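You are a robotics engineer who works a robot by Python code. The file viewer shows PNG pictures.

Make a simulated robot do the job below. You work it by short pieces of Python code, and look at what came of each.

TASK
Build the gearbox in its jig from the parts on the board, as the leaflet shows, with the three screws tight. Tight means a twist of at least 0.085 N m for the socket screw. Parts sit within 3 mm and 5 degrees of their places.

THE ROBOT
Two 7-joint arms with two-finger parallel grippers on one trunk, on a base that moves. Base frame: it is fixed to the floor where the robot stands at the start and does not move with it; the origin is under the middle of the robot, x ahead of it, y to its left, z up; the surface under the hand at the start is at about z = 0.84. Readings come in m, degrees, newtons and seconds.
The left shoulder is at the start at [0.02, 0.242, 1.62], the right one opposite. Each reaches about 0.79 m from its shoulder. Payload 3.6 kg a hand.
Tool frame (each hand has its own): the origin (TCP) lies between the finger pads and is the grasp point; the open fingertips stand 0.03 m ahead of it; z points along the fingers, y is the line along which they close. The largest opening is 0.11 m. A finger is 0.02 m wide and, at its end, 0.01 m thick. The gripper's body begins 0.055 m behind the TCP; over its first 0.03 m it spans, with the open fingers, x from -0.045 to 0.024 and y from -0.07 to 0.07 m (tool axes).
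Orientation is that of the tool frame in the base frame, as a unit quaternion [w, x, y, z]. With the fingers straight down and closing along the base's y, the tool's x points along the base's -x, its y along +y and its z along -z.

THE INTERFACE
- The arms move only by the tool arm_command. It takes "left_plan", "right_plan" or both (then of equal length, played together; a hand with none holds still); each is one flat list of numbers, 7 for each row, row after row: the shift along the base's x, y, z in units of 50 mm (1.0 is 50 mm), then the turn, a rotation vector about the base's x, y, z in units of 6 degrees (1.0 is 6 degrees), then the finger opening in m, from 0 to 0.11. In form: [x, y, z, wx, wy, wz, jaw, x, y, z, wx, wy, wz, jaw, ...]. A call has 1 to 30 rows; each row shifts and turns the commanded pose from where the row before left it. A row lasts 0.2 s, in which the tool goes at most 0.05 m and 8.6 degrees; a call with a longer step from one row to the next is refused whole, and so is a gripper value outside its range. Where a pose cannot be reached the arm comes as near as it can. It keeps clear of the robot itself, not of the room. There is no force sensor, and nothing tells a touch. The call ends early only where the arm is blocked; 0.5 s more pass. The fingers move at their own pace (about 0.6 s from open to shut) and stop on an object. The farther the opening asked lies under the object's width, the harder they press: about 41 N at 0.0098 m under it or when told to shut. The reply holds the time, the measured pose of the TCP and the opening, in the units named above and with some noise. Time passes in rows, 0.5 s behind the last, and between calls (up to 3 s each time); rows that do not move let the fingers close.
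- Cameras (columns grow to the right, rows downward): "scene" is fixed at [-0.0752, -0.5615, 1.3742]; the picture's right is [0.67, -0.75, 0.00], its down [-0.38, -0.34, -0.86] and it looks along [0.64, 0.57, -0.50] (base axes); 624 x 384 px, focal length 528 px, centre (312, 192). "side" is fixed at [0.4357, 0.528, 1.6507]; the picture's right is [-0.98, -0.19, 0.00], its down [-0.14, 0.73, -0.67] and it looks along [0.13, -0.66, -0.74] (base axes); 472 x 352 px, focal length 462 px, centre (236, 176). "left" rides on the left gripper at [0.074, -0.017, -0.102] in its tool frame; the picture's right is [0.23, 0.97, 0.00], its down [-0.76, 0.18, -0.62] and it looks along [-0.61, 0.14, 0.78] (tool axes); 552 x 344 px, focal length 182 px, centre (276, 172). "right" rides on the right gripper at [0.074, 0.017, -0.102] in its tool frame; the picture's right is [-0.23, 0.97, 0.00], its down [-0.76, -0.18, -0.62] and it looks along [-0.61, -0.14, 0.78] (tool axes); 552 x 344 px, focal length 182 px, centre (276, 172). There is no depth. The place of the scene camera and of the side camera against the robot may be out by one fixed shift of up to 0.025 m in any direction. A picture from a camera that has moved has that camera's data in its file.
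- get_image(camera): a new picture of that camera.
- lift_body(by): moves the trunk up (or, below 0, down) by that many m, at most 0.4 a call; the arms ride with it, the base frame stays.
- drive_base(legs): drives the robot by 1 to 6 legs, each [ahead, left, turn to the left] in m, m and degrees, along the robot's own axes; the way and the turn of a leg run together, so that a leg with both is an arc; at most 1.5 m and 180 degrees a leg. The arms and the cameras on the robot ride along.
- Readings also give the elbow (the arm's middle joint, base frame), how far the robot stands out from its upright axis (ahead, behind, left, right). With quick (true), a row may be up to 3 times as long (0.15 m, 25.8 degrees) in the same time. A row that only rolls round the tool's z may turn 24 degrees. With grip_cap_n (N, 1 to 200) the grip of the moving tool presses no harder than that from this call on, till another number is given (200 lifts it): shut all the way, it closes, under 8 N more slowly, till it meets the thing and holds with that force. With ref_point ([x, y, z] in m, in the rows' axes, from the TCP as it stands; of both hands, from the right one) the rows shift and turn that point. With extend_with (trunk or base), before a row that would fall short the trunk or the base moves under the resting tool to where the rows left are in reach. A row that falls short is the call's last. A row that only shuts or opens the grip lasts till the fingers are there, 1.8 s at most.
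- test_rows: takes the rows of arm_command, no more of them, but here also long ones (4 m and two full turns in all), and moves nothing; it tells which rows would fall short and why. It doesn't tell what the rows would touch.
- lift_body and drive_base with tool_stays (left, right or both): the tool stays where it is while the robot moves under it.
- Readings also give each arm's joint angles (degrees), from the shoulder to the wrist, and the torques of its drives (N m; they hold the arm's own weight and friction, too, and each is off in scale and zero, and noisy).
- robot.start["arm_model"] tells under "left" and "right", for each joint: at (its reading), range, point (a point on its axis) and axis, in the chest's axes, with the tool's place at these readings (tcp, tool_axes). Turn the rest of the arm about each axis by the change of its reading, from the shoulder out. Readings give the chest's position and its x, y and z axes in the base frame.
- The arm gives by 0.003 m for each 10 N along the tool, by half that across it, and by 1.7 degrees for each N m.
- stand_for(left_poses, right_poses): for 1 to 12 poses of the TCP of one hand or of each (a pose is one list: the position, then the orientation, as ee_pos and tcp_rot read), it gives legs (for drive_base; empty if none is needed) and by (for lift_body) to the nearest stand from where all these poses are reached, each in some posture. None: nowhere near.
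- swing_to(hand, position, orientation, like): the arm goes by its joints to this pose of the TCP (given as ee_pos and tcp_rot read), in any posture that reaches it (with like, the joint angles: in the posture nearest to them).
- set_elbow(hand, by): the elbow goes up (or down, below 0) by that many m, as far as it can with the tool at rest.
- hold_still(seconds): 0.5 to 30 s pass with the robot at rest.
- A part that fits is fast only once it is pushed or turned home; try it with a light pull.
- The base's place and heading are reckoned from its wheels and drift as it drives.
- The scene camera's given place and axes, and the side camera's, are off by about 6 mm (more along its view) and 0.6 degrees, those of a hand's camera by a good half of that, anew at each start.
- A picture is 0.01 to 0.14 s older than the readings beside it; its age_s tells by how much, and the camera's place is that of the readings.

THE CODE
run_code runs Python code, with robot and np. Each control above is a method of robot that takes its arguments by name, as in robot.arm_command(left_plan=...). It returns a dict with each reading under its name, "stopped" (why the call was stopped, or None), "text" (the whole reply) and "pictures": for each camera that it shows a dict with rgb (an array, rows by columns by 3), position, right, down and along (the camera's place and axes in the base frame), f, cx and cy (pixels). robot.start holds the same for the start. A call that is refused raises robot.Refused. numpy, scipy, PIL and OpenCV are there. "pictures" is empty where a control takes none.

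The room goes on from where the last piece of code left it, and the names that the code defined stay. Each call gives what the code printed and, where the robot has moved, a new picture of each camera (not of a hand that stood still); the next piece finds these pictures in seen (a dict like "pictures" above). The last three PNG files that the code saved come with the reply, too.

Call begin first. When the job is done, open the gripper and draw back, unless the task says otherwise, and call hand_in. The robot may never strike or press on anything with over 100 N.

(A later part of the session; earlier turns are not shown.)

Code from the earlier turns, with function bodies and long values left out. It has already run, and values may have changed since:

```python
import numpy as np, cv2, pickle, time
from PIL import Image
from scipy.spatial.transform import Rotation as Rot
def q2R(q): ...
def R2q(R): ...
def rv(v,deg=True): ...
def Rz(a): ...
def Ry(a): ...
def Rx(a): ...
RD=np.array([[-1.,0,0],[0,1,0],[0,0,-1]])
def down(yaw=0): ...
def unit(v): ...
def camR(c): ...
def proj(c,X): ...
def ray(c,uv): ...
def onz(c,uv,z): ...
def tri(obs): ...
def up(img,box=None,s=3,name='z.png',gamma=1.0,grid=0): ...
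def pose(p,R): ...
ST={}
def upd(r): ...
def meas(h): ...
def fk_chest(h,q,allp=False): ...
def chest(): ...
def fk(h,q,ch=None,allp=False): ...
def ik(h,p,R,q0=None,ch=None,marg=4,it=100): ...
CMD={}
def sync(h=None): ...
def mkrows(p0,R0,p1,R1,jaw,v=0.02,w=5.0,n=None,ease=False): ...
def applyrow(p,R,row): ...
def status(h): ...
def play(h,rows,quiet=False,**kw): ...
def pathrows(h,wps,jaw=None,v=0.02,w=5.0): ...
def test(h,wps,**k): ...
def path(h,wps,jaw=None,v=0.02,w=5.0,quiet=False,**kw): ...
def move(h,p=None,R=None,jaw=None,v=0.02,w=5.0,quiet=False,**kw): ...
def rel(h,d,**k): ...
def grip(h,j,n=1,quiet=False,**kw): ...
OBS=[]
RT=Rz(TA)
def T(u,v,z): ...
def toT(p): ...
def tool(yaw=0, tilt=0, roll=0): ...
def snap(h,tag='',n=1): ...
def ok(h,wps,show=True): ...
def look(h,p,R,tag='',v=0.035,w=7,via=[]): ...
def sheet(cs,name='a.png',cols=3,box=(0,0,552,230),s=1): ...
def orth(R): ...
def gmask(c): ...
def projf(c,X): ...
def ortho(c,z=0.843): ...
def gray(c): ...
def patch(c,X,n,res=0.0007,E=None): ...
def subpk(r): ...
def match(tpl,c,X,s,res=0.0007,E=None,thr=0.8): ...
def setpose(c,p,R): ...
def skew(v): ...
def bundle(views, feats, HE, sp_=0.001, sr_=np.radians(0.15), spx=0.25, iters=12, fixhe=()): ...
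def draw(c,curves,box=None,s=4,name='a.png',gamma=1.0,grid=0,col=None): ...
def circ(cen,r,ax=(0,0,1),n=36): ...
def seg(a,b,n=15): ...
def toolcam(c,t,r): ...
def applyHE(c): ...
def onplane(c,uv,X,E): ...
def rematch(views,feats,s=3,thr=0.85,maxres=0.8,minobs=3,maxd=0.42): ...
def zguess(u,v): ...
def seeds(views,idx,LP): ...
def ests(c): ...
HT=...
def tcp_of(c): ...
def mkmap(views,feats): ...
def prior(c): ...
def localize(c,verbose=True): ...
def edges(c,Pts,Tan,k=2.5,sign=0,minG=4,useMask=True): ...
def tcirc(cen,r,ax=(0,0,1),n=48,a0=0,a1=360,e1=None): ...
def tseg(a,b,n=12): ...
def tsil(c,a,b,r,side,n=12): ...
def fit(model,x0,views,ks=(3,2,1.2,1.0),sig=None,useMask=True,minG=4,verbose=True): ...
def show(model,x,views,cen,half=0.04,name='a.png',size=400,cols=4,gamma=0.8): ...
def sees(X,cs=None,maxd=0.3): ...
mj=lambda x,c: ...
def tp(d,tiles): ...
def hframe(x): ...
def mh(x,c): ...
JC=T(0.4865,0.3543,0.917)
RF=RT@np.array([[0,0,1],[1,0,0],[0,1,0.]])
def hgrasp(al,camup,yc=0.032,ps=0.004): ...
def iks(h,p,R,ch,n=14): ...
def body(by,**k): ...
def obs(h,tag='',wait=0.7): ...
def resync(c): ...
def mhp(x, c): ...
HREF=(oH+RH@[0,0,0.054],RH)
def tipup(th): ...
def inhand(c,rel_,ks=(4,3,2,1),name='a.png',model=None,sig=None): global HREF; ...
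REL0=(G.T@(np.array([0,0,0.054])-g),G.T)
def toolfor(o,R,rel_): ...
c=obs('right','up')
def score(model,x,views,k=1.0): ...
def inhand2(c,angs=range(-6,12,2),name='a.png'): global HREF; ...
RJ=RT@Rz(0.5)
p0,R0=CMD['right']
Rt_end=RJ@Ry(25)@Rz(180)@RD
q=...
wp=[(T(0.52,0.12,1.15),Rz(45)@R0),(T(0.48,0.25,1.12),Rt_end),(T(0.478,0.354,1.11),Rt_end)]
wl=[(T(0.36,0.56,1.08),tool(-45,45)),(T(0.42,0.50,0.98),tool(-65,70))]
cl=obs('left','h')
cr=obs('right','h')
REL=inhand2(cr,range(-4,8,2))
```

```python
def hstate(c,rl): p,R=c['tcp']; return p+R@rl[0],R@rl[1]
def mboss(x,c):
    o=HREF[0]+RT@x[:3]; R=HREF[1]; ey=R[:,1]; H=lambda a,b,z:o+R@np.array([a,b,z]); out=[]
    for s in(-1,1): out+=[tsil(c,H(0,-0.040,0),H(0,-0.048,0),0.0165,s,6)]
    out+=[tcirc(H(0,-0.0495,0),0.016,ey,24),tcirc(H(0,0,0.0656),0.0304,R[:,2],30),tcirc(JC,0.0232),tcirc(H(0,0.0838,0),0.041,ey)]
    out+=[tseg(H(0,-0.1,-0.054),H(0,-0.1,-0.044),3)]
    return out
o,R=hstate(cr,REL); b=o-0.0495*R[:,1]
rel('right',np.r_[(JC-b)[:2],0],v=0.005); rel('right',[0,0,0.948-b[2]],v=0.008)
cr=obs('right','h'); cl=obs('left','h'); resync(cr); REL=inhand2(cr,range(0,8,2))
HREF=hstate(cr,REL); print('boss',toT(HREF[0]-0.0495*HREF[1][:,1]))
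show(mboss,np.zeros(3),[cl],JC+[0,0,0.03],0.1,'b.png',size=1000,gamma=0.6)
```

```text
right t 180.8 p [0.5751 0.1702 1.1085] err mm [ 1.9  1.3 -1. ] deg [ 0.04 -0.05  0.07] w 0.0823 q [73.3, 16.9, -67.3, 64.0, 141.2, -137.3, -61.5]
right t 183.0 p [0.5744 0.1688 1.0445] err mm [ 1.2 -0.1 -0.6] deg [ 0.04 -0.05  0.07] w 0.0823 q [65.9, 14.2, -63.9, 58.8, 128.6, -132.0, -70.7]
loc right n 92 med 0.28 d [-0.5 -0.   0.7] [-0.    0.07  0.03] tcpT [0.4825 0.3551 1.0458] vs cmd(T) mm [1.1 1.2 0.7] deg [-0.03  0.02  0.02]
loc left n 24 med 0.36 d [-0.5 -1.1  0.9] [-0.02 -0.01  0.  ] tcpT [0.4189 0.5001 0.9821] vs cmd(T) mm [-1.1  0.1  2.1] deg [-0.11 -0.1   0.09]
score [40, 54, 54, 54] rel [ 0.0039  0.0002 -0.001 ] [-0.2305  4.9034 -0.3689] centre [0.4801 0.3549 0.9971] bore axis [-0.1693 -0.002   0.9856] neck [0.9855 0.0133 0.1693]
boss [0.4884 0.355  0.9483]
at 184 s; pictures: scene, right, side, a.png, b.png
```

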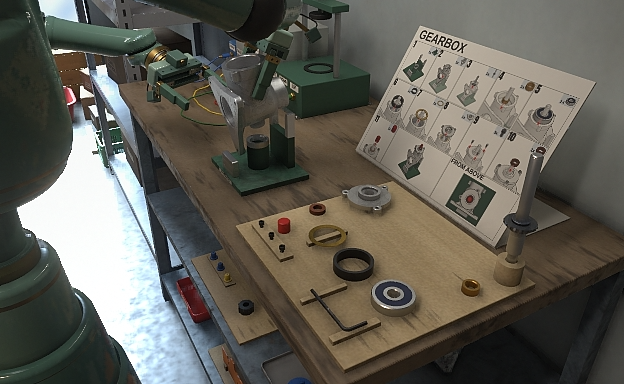

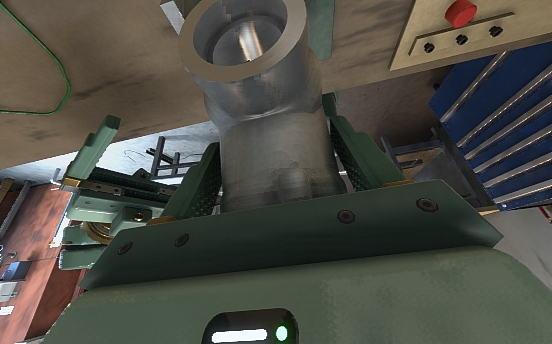

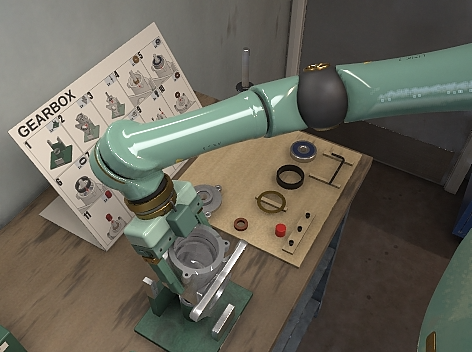

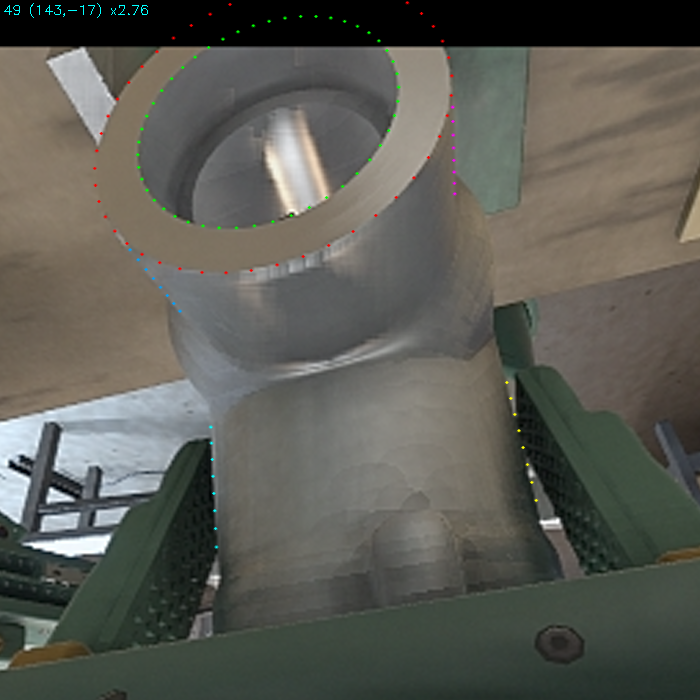

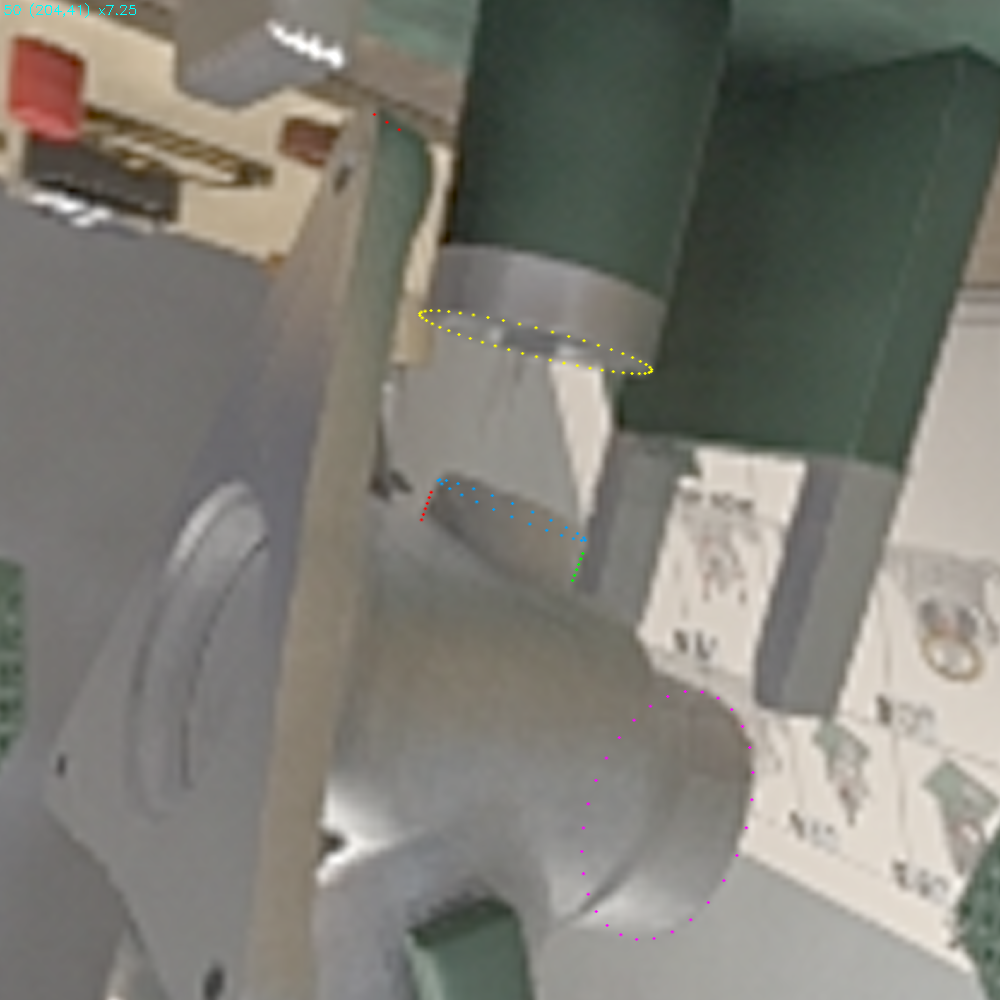

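```python
o,R=hstate(cr,REL); b=o-0.0495*R[:,1]
rel('right',np.r_[(JC-b)[:2],-0.02],v=0.004)
cr=obs('right','h'); resync(cr); REL=inhand2(cr,range(0,8,2)); o,R=hstate(cr,REL); b=o-0.0495*R[:,1]; print('boss',toT(b))
rel('right',np.r_[(JC-b)[:2]*0.7,0.9135-b[2]],v=0.002)
cr=obs('right','h'); cl=obs('left','h'); resync(cr); REL=inhand2(cr,range(0,8,2))
HREF=hstate(cr,REL); print('boss',toT(HREF[0]-0.0495*HREF[1][:,1]),ST['right_joint torques'])
show(mboss,np.zeros(3),[cl],JC+[0,0,0.03],0.1,'b.png',size=1000,gamma=0.6)
```

```text
right t 185.9 p [0.5727 0.1681 1.0255] err mm [ 0.2 -1.5 -0.3] deg [ 0.04 -0.07 -0.05] w 0.0823 q [63.8, 13.4, -63.0, 57.2, 124.7, -129.8, -73.8]
loc right n 89 med 0.29 d [-0.5  0.4 -0.2] [-0.    0.02 -0.  ] tcpT [0.4809 0.354  1.0259] vs cmd(T) mm [ 0.3 -0.4  0.1] deg [ 0.05 -0.05 -0.01]
score [40, 54, 54, 55] rel [ 0.0039  0.0001 -0.0012] [-0.1693  4.7944 -0.2609] centre [0.4785 0.354  0.9775] bore axis [-0.1682 -0.0028  0.9858] neck [0.9857 0.0108 0.1682]
boss [0.4868 0.3541 0.9287]
right t 188.4 p [0.5722 0.1702 1.0128] err mm [-0.3  0.8  2.1] deg [-0.1   0.01 -0.01] w 0.0823 q [62.7, 12.4, -62.6, 55.2, 122.1, -128.4, -76.2]
loc right n 90 med 0.34 d [-0.4 -0.3 -0. ] [-0.04  0.03  0.  ] tcpT [0.4803 0.3545 1.0124] vs cmd(T) mm [-0.4  0.4  1.7] deg [-0.13 -0.01  0.04]
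loc left n 26 med 0.27 d [-0.5 -1.   0.9] [-0.04 -0.01 -0.01] tcpT [0.4189 0.5001 0.9822] vs cmd(T) mm [-1.1  0.1  2.2] deg [-0.13 -0.11  0.08]
score [30, 56, 56, 56] rel [ 0.004   0.0002 -0.0013] [-0.1988  5.0122 -0.3062] centre [0.478  0.3543 0.964 ] bore axis [-0.1721 -0.0007  0.9851] neck [0.985  0.0129 0.1721]
boss [0.4865 0.3544 0.9152] [18.84, -1.03, 6.27, 5.05, 1.22, 0.31, -0.02]
at 190 s; pictures: scene, right, side, a.png, b.png
```

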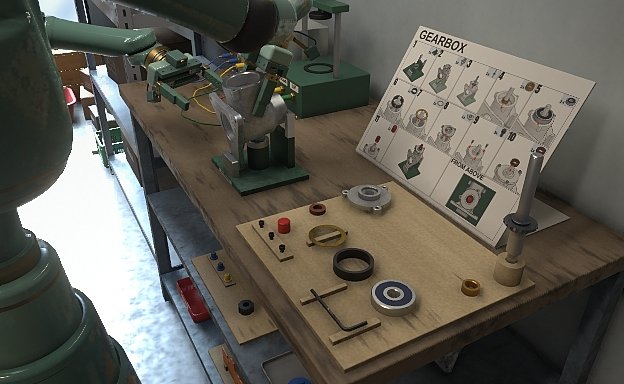

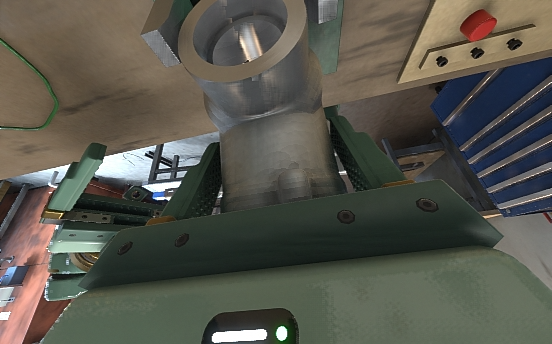

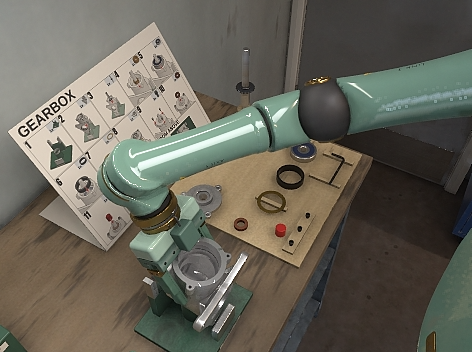

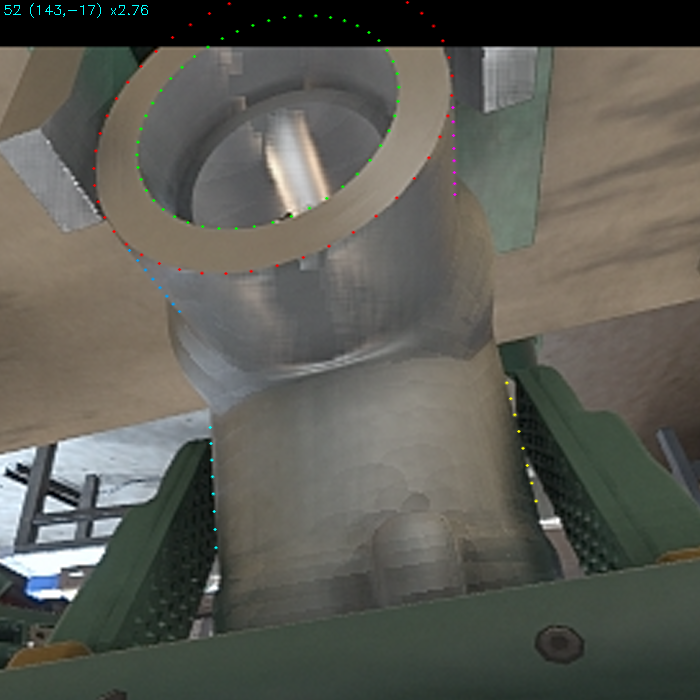

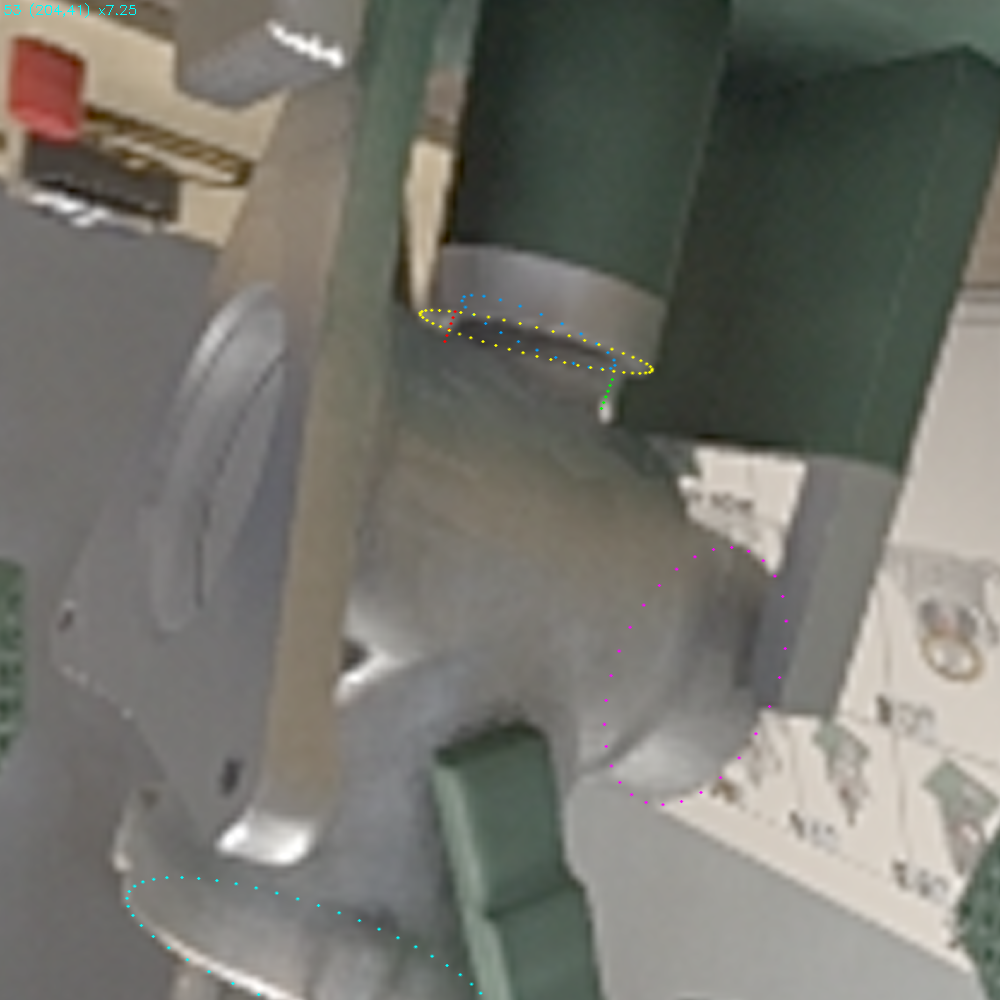

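```python
rel('right',[0,0,-0.003],v=0.001,quiet=True)
rel('right',T(0.009,0,-0.0015),v=0.0012,quiet=True)
rel('right',T(0.0083,0,-0.002),v=0.0012)
cr=obs('right','h'); cl=obs('left','h'); REL=inhand2(cr,range(-8,4,2))
HREF=hstate(cr,REL); print('boss',toT(HREF[0]-0.0495*HREF[1][:,1]),ST['right_joint torques'])
show(mboss,np.zeros(3),[cl],JC+[0,0,0.02],0.11,'b.png',size=1000,gamma=0.6)
```

```text
right t 194.2 p [0.5889 0.1625 1.0072] err mm [ 0.4 -1.5  1.3] deg [0.37 0.39 0.11] w 0.0824 q [64.2, 9.0, -61.1, 45.4, 119.6, -127.9, -82.8]
loc right n 124 med 0.34 d [-0.6  0.1  0.1] [-0.01  0.04 -0.06] tcpT [0.498  0.354  1.0071] vs cmd(T) mm [ 0.4 -0.5  1.2] deg [ 0.17  0.47 -0.01]
loc left n 28 med 0.31 d [-0.2 -0.3  0.9] [-0.02 -0.01 -0.01] tcpT [0.4184 0.4997 0.9824] vs cmd(T) mm [-1.6 -0.3  2.4] deg [-0.13 -0.15  0.05]
score [40, 79, 79, 29, 27, 22] rel [-0.0031  0.0003  0.0036] [ 0.0344 -4.5086  0.0675] centre [0.4868 0.3538 0.9574] bore axis [ 0.0015 -0.0027  1.    ] neck [ 1.      0.0051 -0.0015]
boss [0.4867 0.3539 0.9079] [16.18, -0.21, 4.11, 3.28, 0.2, -0.09, 0.04]
at 196 s; pictures: scene, right, side, a.png, b.png
```

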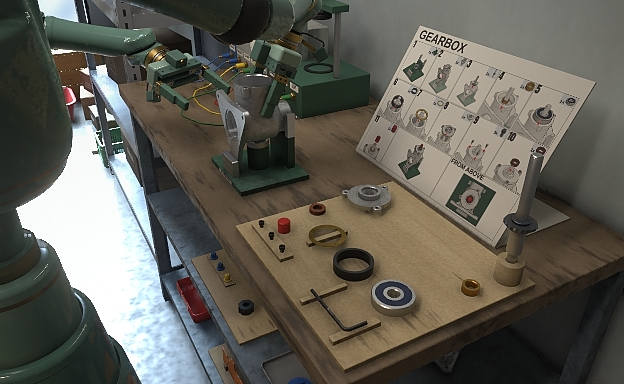

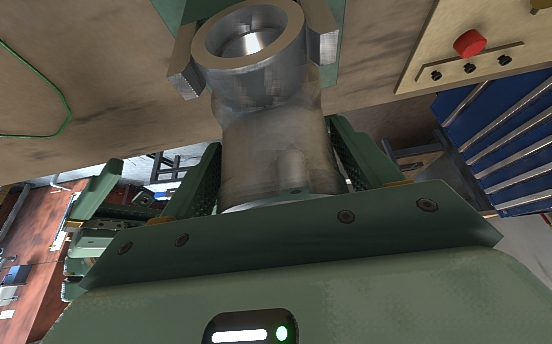

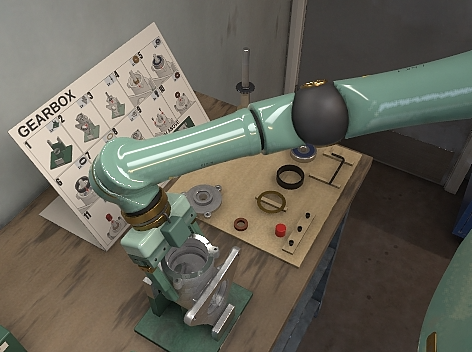

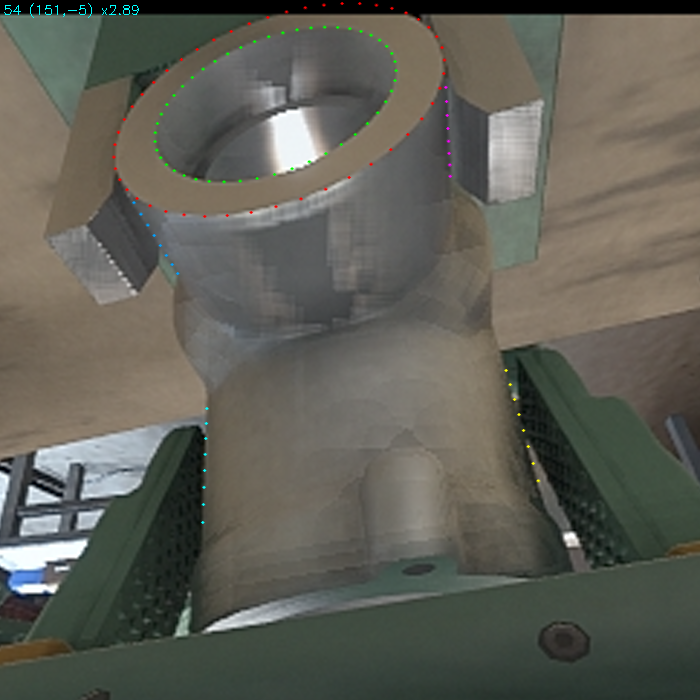

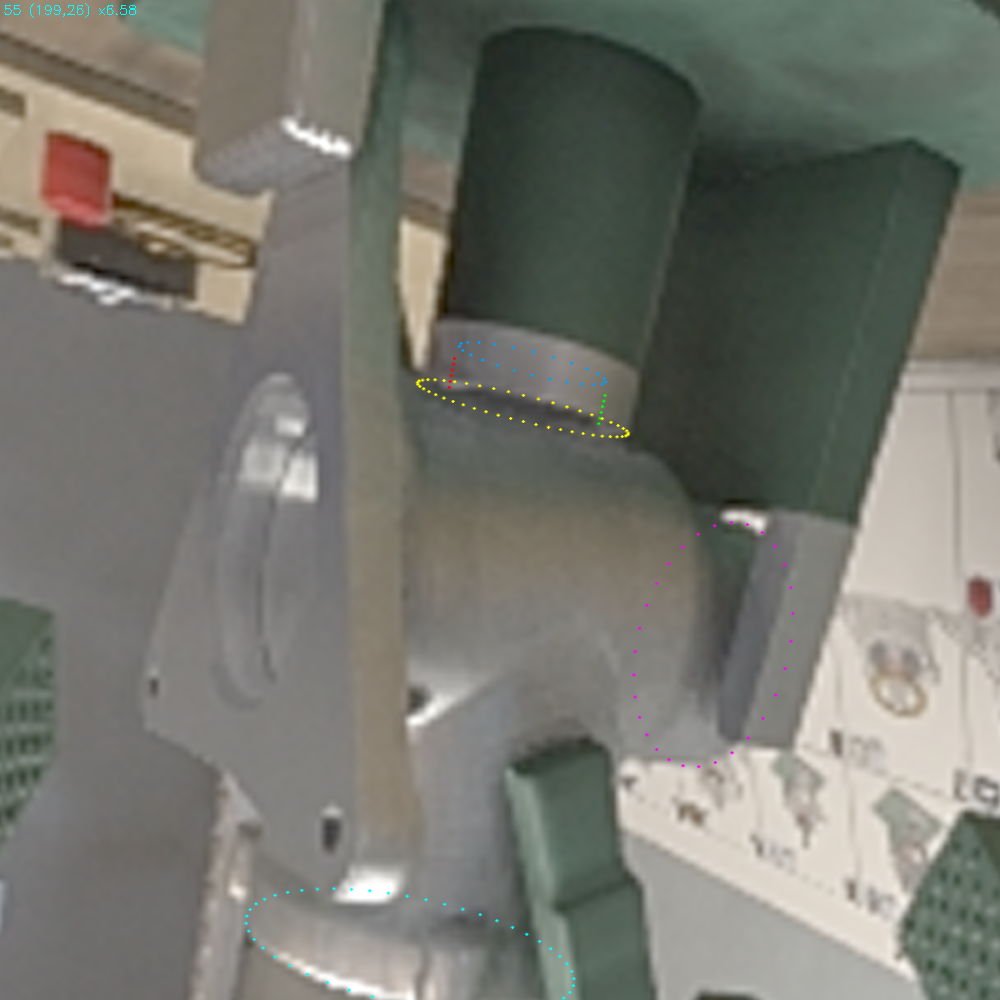

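```python
rel('right',[0,0,-0.002],v=0.001)
cr=obs('right','h'); REL=inhand2(cr,range(-6,0,2)); print(ST['right_joint torques'])
rel('right',[0,0,0.0015],v=0.001,quiet=True)
grip('right',0.09); grip('right',0.11)
p,R=CMD['right']
wp=[(p-R[:,2]*0.03,R),(p-R[:,2]*0.04+[0,0,0.05],R)]
if ok('right',wp): path('right',wp,v=0.008)
cr=obs('right','h'); cl=obs('left','h')
HREF=(T(0.4865,0.3543,0.957),RJ@RT.T@RF)
a=show(mboss,np.zeros(3),[cl],JC+[0,0,0.04],0.12,None,size=800,gamma=0.6);b=show(mboss,np.zeros(3),[cr],JC+[0,0,0.1],0.09,None,size=800,gamma=0.6)
Image.fromarray(np.hstack([a,b])).save('a.png')
```

```text
right t 196.1 p [0.5889 0.1624 1.0072] err mm [ 0.4 -1.6  3.3] deg [0.37 0.39 0.11] w 0.0823 q [64.2, 9.0, -61.1, 45.4, 119.5, -127.8, -82.9]
loc right n 119 med 0.34 d [-0.5  0.2  0.1] [-0.01  0.04 -0.06] tcpT [0.498  0.3541 1.0072] vs cmd(T) mm [ 0.5 -0.4  3.2] deg [ 0.18  0.47 -0.01]
score [79, 78, 30] rel [-0.0031  0.0003  0.0037] [ 0.027  -4.5045  0.0529] centre [0.4868 0.3539 0.9574] bore axis [ 0.0013 -0.0028  1.    ] neck [ 1.      0.0053 -0.0013]
[15.35, 0.54, 3.47, 2.52, -0.13, -0.19, 0.01]
right t 198.6 p [0.5888 0.162  1.0034] err mm [ 0.3 -2.  -2. ] deg [ 0.37  0.03 -0.13] w 0.0891 q [63.9, 8.8, -61.0, 44.8, 118.6, -127.1, -83.9]
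right t 199.3 p [0.5886 0.1622 1.0036] err mm [ 0.1 -1.8 -1.8] deg [ 0.37  0.03 -0.13] w 0.1099 q [63.9, 8.9, -61.0, 45.0, 118.6, -127.2, -83.8]
right t 202.0 p [0.6059 0.1578 1.0891] err mm [ 1.4 -0.5 -2.6] deg [ 0.37  0.03 -0.13] w 0.1099 q [72.7, 11.1, -62.8, 48.3, 134.4, -139.2, -71.4]
loc right n 110 med 0.24 d [-0.9 -0.3  0.7] [0.01 0.09 0.07] tcpT [0.5154 0.3545 1.0895] vs cmd(T) mm [ 0.9 -0.2 -2.2] deg [ 0.23  0.23 -0.02]
loc left n 32 med 0.33 d [ 0.2 -0.6  0.8] [-0.02 -0.03  0.04] tcpT [0.4184 0.4995 0.9822] vs cmd(T) mm [-1.6 -0.5  2.2] deg [-0.17 -0.2   0.02]
at 203 s; pictures: scene, right, side, a.png
```

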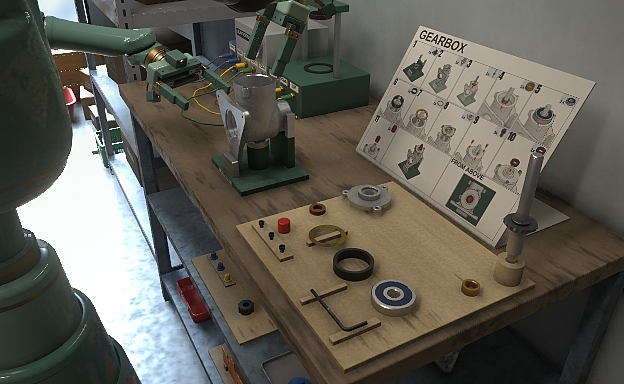

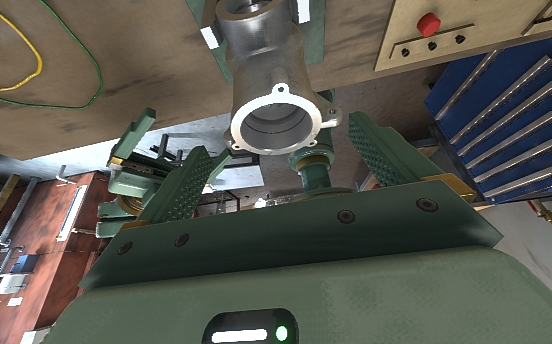

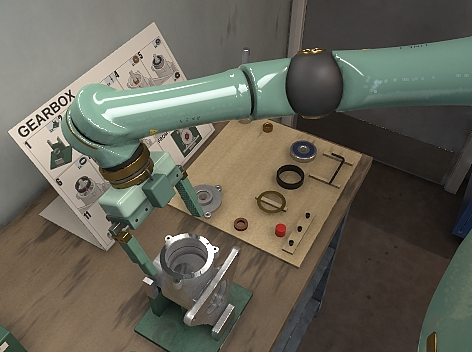

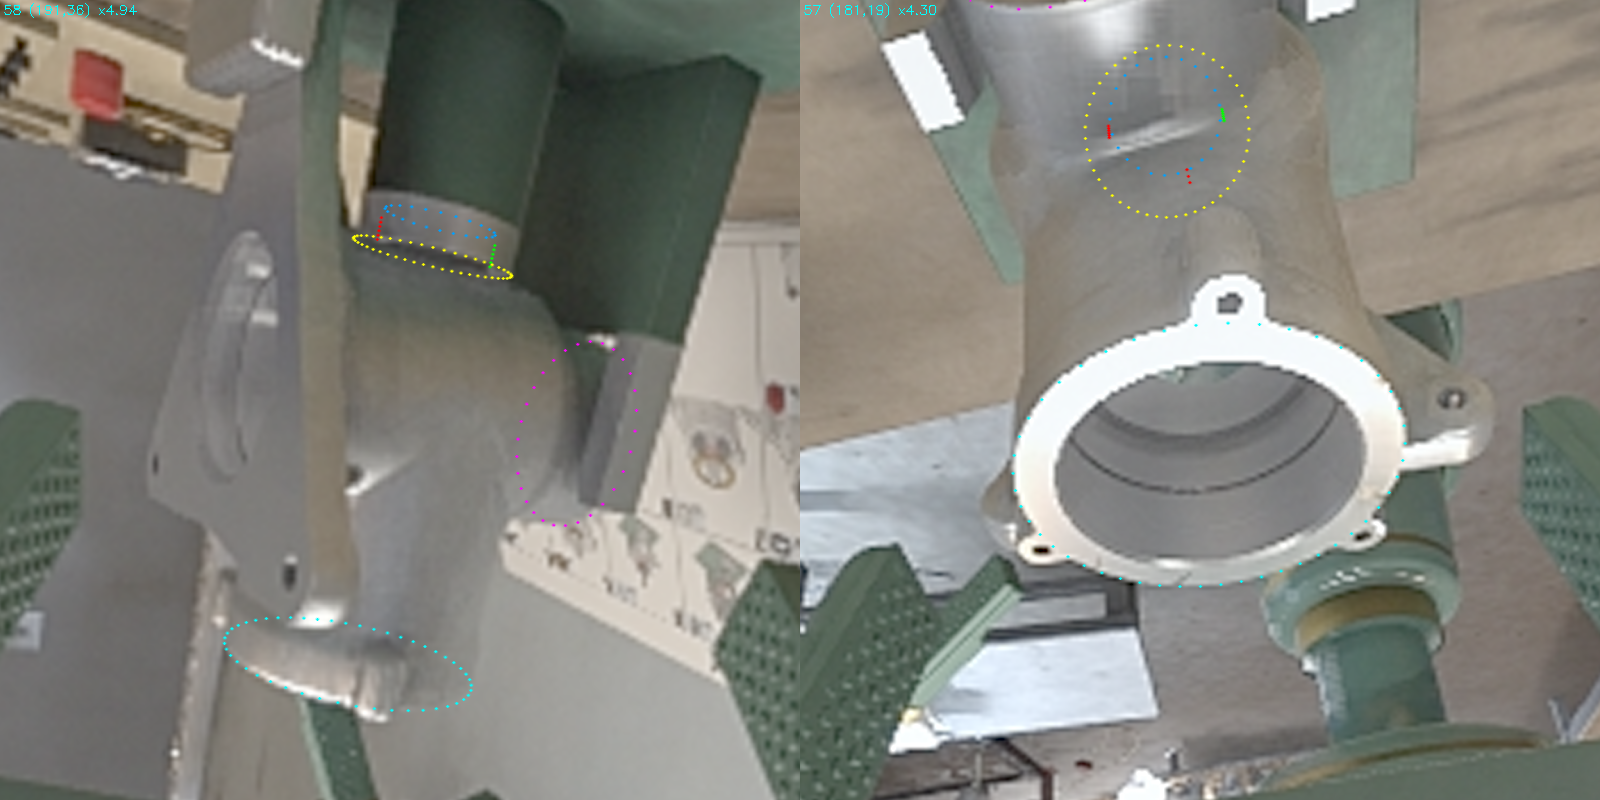

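```python
resync(cr); resync(cl)
wl=[(T(0.36,0.56,1.06),tool(-50,50)),(T(0.34,0.58,1.12),tool(-45,35))]
if ok('left',wl): path('left',wl,v=0.03,w=6)
wp=[(T(0.50,0.33,1.11),tool(150,5))]
if ok('right',wp): path('right',wp,v=0.02,w=6)
r=body(0.05)
def look2(h,p,R,tag='',v=0.03,w=7,via=[]):
    if not ok(h,via+[(p,R)]): return None
    path(h,via+[(p,R)],v=v,w=w,quiet=True); return obs(h,tag)
def camat(h,pc,R): return np.array(pc)-R@HT[h][0]
n0=len(OBS)
for pc,R in[(T(0.53,0.31,1.2),tool(150,0)),(T(0.4865,0.3543,1.2),tool(100,-15)),(T(0.4865,0.30,1.2),tool(80,0)),(T(0.44,0.33,1.2),tool(20,0)),(T(0.4865,0.3543,1.21),tool(20,-15)),(T(0.44,0.39,1.2),tool(-40,0))]:
    p=camat('right',pc,R); print(toT(p)); look2('right',p,R,'bore')
vb=OBS[n0:]
XB=T(0.4865,0.3543,1.041)
show(None,None,vb,XB,0.06,'a.png',size=560,cols=3)
```

```text
left t 205.9 p [0.5177 0.4317 1.1179] err mm [ 0.6  2.1 -2.1] deg [ 0.26 -0.02  0.19] w 0.1097 q [71.1, 57.5, -79.3, 118.9, 96.8, -63.8, 11.9]
right t 207.7 p [0.5811 0.1401 1.1087] err mm [-1.4 -0.  -1.3] deg [-0.31 -0.31  0.2 ] w 0.1099 q [71.2, 27.4, -68.0, 86.2, 117.4, -122.8, -33.5]
None chest [0.0987, 0.2748, 1.4017] [-0.516, 0.247]
left t 208.9 p [0.5177 0.4308 1.1687] err mm [ 0.6  1.2 -1.3] deg [0.49 0.13 0.24] w 0.1097 q [63.6, 55.7, -71.0, 117.6, 97.3, -68.9, 12.0]
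right t 208.9 p [0.584  0.1391 1.1583] err mm [ 1.5 -1.  -1.7] deg [-0.26  0.05  0.42] w 0.1099 q [76.5, 28.1, -77.0, 83.9, 118.7, -114.2, -38.5]
[0.479  0.3572 1.1028]
loc right n 114 med 0.25 d [ 0.4  0.1 -0.4] [ 0.01 -0.07 -0.  ] tcpT [0.4797 0.3565 1.1028] vs cmd(T) mm [ 0.8 -0.7 -0. ] deg [-0.23  0.04  0.05]
[0.4947 0.3967 1.0886]
loc right n 65 med 0.23 d [-0.  -0.5  0.3] [-0.05  0.02  0.03] tcpT [0.4947 0.3952 1.0885] vs cmd(T) mm [ 0.1 -1.5 -0.1] deg [-0.23  0.28  0.08]
[0.5134 0.3641 1.1028]
loc right n 96 med 0.15 d [-0.3  0.  -0.4] [-0.02  0.04  0.08] tcpT [0.512  0.3636 1.1027] vs cmd(T) mm [-1.5 -0.5 -0.1] deg [-0.44  0.24  0.13]
[0.509  0.3387 1.1028]
loc right n 250 med 0.17 d [-0.   0.1  0.1] [-0.    0.   -0.04] tcpT [0.5083 0.3375 1.1022] vs cmd(T) mm [-0.7 -1.2 -0.6] deg [0.22 0.12 0.3 ]
[0.5297 0.3536 1.0986]
loc right n 284 med 0.19 d [-0.6 -0.3  0.5] [ 0.02  0.01 -0.01] tcpT [0.5285 0.3528 1.0979] vs cmd(T) mm [-1.2 -0.9 -0.7] deg [ 0.16 -0.07  0.27]
[0.482  0.3346 1.1028]
loc right n 171 med 0.19 d [ 0.4 -0.1 -0.4] [ 0.02 -0.04 -0.  ] tcpT [0.482  0.3337 1.1036] vs cmd(T) mm [ 0.  -1.   0.8] deg [ 0.28 -0.04  0.26]
at 223 s; pictures: scene, right, left, side, a.png
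```

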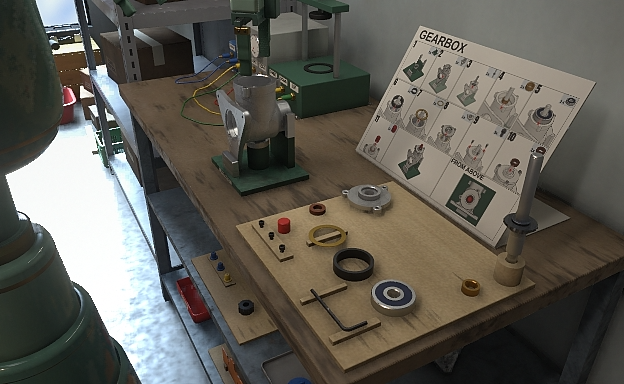

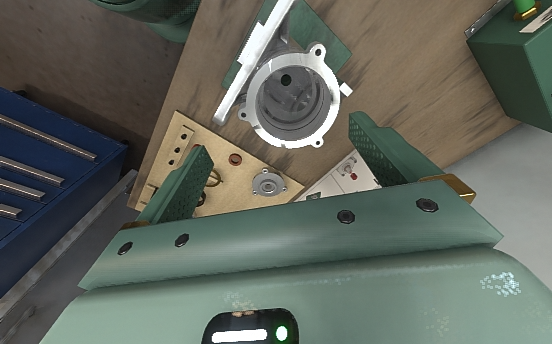

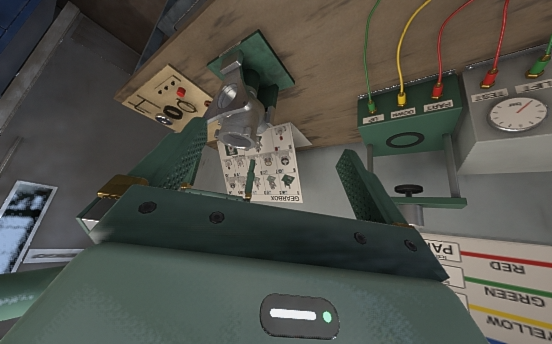

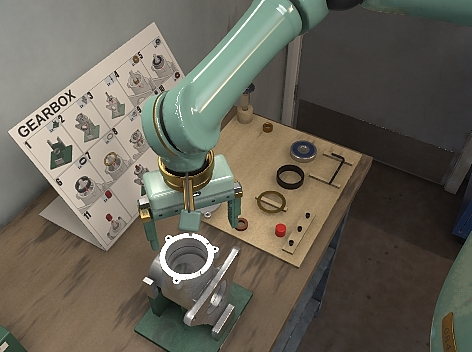

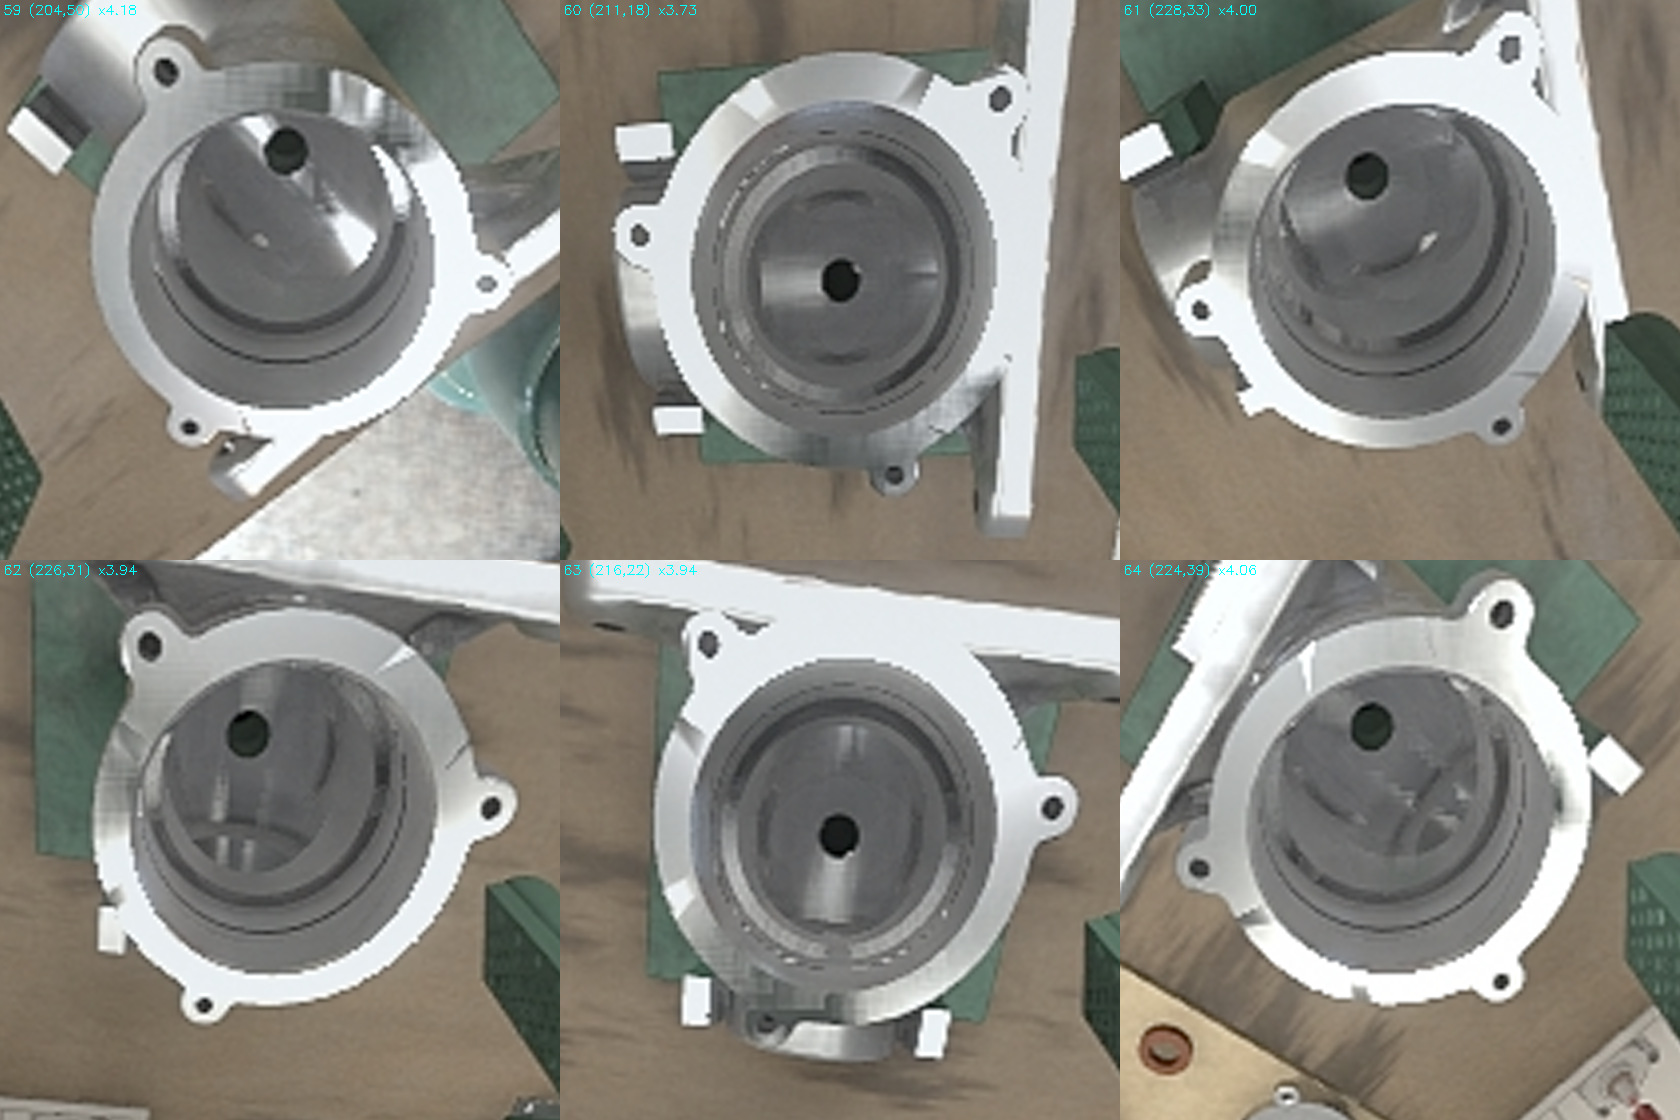

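```python
def mtop(x,c):
    cen=T(*x[:3]); ax=unit(T(x[3],x[4],1))
    out=[tcirc(cen,x[5],ax,72),tcirc(cen,x[6],ax,72)]
    for k in range(3):
        d=T(x[7+2*k],x[8+2*k],0); d[2]=-(d@ax)/ax[2]; out.append(tcirc(cen+d,x[13],ax,16))
    return out
x0=[0.4865,0.3543,1.041,0,0,0.0328,0.041,0.0435,-0.0117,-0.0117,0.0435,-0.0318,-0.0318,0.0024]
XT=fit(mtop,x0,vb,ks=(2,1.5,1),sig=[0.002]*3+[0.02]*2+[0.002]*9)
mb=lambda x,c:[tcirc(T(*x[:3]),x[3],n=24)]
XBH=fit(mb,[0.4865,0.3543,0.926,0.007],vb,ks=(3,2,1),sig=[0.003,0.003,0.01,0.002])
def arcs(c,z,r,cen=(0.4865,0.3543),ztop=1.041,rtop=0.032,n=60):
    P_,T_=tcirc(T(cen[0],cen[1],z),r,n=n); d=c['position']-P_; Q=P_+d*((ztop-z)/d[:,2:]); k=np.linalg.norm((Q-T(cen[0],cen[1],0))[:,:2],axis=1)<rtop
    return P_[k],T_[k]
def mall(x,c): return mtop(XT,c)+mb(XBH,c)+[arcs(c,1.011,0.032),arcs(c,0.998,0.028)]
show(mall,None,vb,XB,0.06,'a.png',size=560,cols=3)
```

```text
fit [ 0.4862  0.3544  1.0399  0.0024 -0.0005  0.033   0.0411  0.0431 -0.0114 -0.0118  0.0429 -0.0314 -0.0316  0.0021] sd [0.     0.     0.0001 0.0016 0.0015 0.     0.     0.0001 0.     0.     0.     0.     0.     0.    ] n 1062 med 0.14
fit [0.4862 0.3543 0.9302 0.0071] sd [0.     0.0001 0.0003 0.    ] n 144 med 0.08
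at 223 s; pictures: a.png
```

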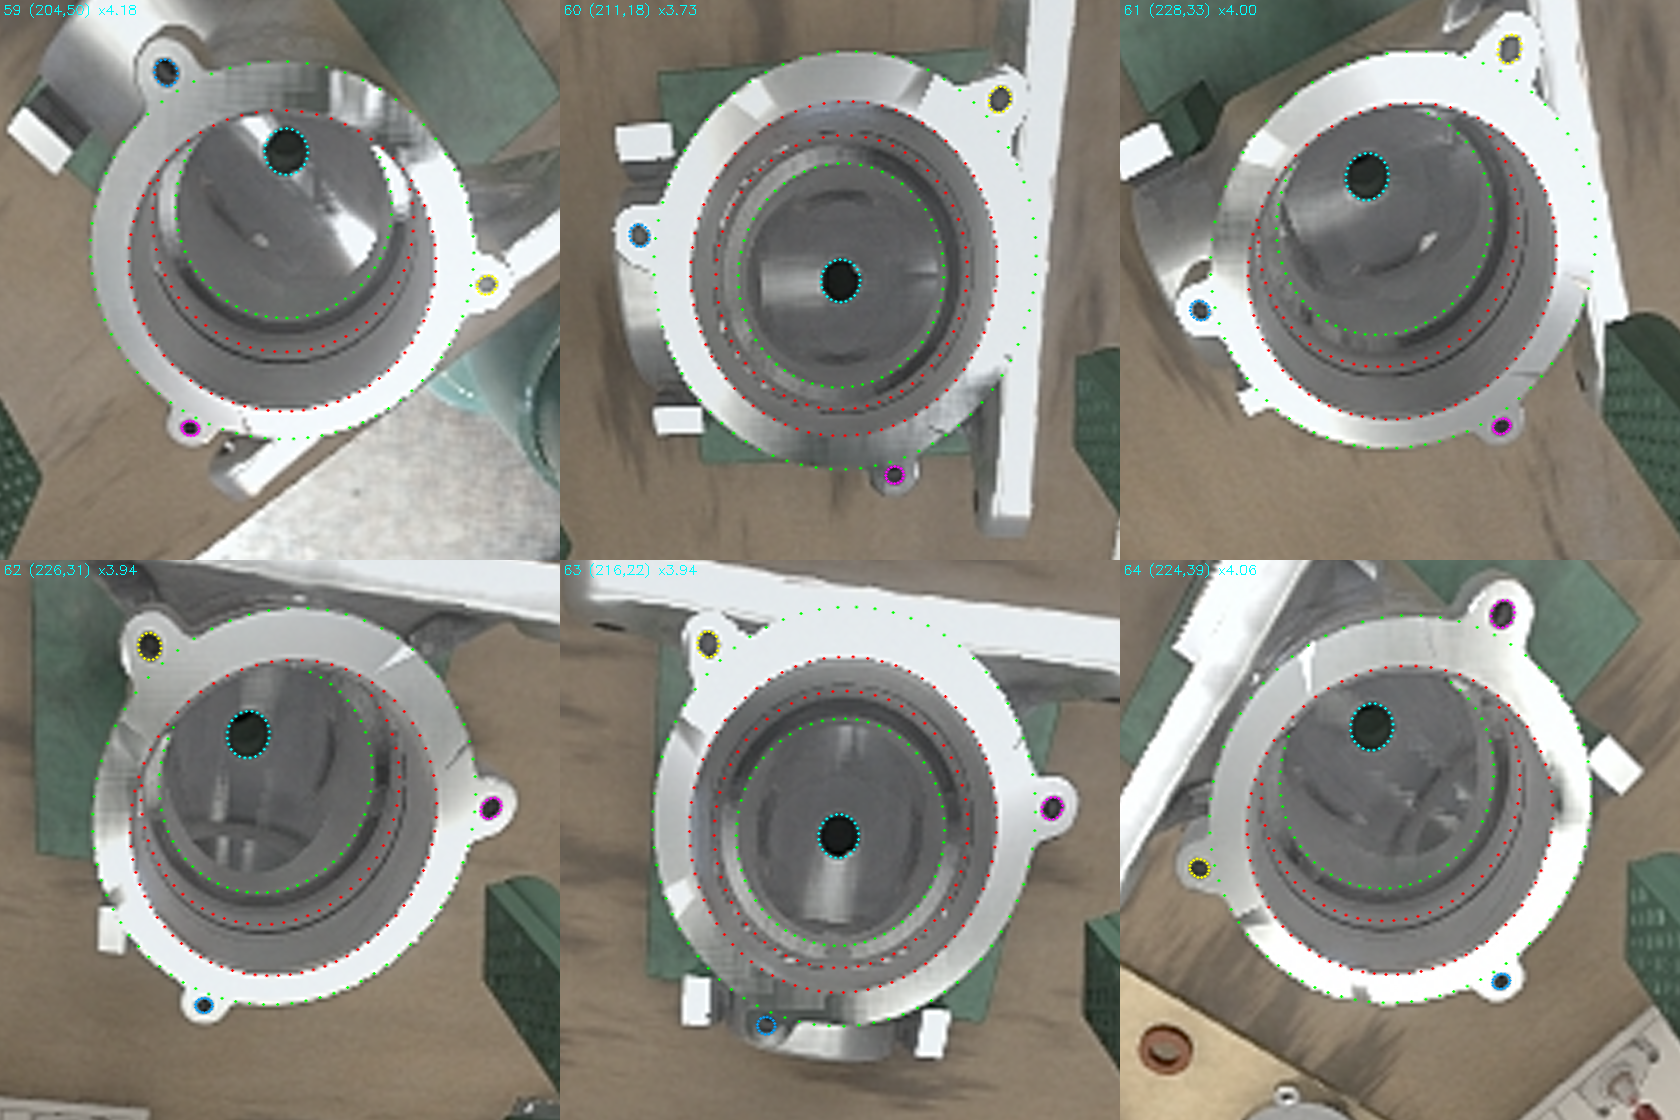

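```python
AX=np.array([0.4862,0.3544]); ZT=1.040
path('right',[(T(0.47,0.2,1.13),tool(-20,10)),(T(0.47,0.05,1.13),tool(-20,20))],v=0.035,w=7)
r=body(-0.08)
n0=len(OBS)
for p,R in[(T(0.56,-0.10,1.06),tool(-25,55)),(T(0.57,-0.11,0.98),tool(-25,55)),(T(0.62,-0.04,1.0),tool(-70,50)),(T(0.62,-0.04,1.09),tool(-70,40)),(T(0.56,-0.13,0.96),tool(-10,25))]:
    look2('right',p,R,'shaft',v=0.025)
vsft=OBS[n0:]
show(None,None,vsft,T(0.671,-0.151,0.95),0.125,'a.png',size=600,cols=3)
```

```text
right t 225.2 p [ 0.4573 -0.1136  1.1293] err mm [-1.7 -0.6 -0.7] deg [0.26 0.08 0.3 ] w 0.1099 q [90.2, 78.5, -108.7, 126.8, 83.5, -89.5, 121.6]
None chest [0.1097, 0.2747, 1.3236] [-0.436, 0.327]
left t 226.7 p [0.5184 0.4318 1.0912] err mm [1.3 2.2 1.2] deg [-0.    0.45  0.19] w 0.1097 q [60.7, 56.0, -65.9, 119.7, 97.0, -71.6, 13.4]
right t 226.7 p [ 0.4589 -0.1142  1.0505] err mm [-0.1 -1.2  0.5] deg [0.15 0.12 0.28] w 0.1099 q [58.8, 80.0, -72.9, 128.8, 84.4, -97.0, 121.7]
loc right n 19 med 0.10 d [0.6 0.2 0.8] [ 0.01 -0.07  0.01] tcpT [ 0.5613 -0.1021  1.0609] vs cmd(T) mm [ 1.3 -2.1  0.9] deg [0.11 0.23 0.33]
loc right n 20 med 0.09 d [ 0.5 -0.2  0.5] [-0.   -0.03 -0.01] tcpT [ 0.5703 -0.1123  0.9804] vs cmd(T) mm [ 0.3 -2.3  0.4] deg [0.05 0.25 0.28]
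loc right n 19 med 0.25 d [-0.1 -0.4  0. ] [-0.01 -0.02 -0.01] tcpT [ 0.6201 -0.0422  1.0013] vs cmd(T) mm [ 0.1 -2.2  1.3] deg [0.13 0.14 0.21]
loc right n 16 med 0.18 d [ 0.1 -0.8 -0.5] [-0.02 -0.02  0.02] tcpT [ 0.619  -0.0402  1.0904] vs cmd(T) mm [-1.  -0.2  0.4] deg [ 0.23 -0.2   0.11]
loc right n 73 med 0.09 d [ 0.5  0.8 -0.2] [0.03 0.   0.02] tcpT [ 0.5604 -0.1304  0.9615] vs cmd(T) mm [ 0.4 -0.4  1.5] deg [0.03 0.31 0.08]
at 239 s; pictures: scene, right, left, side, a.png
```

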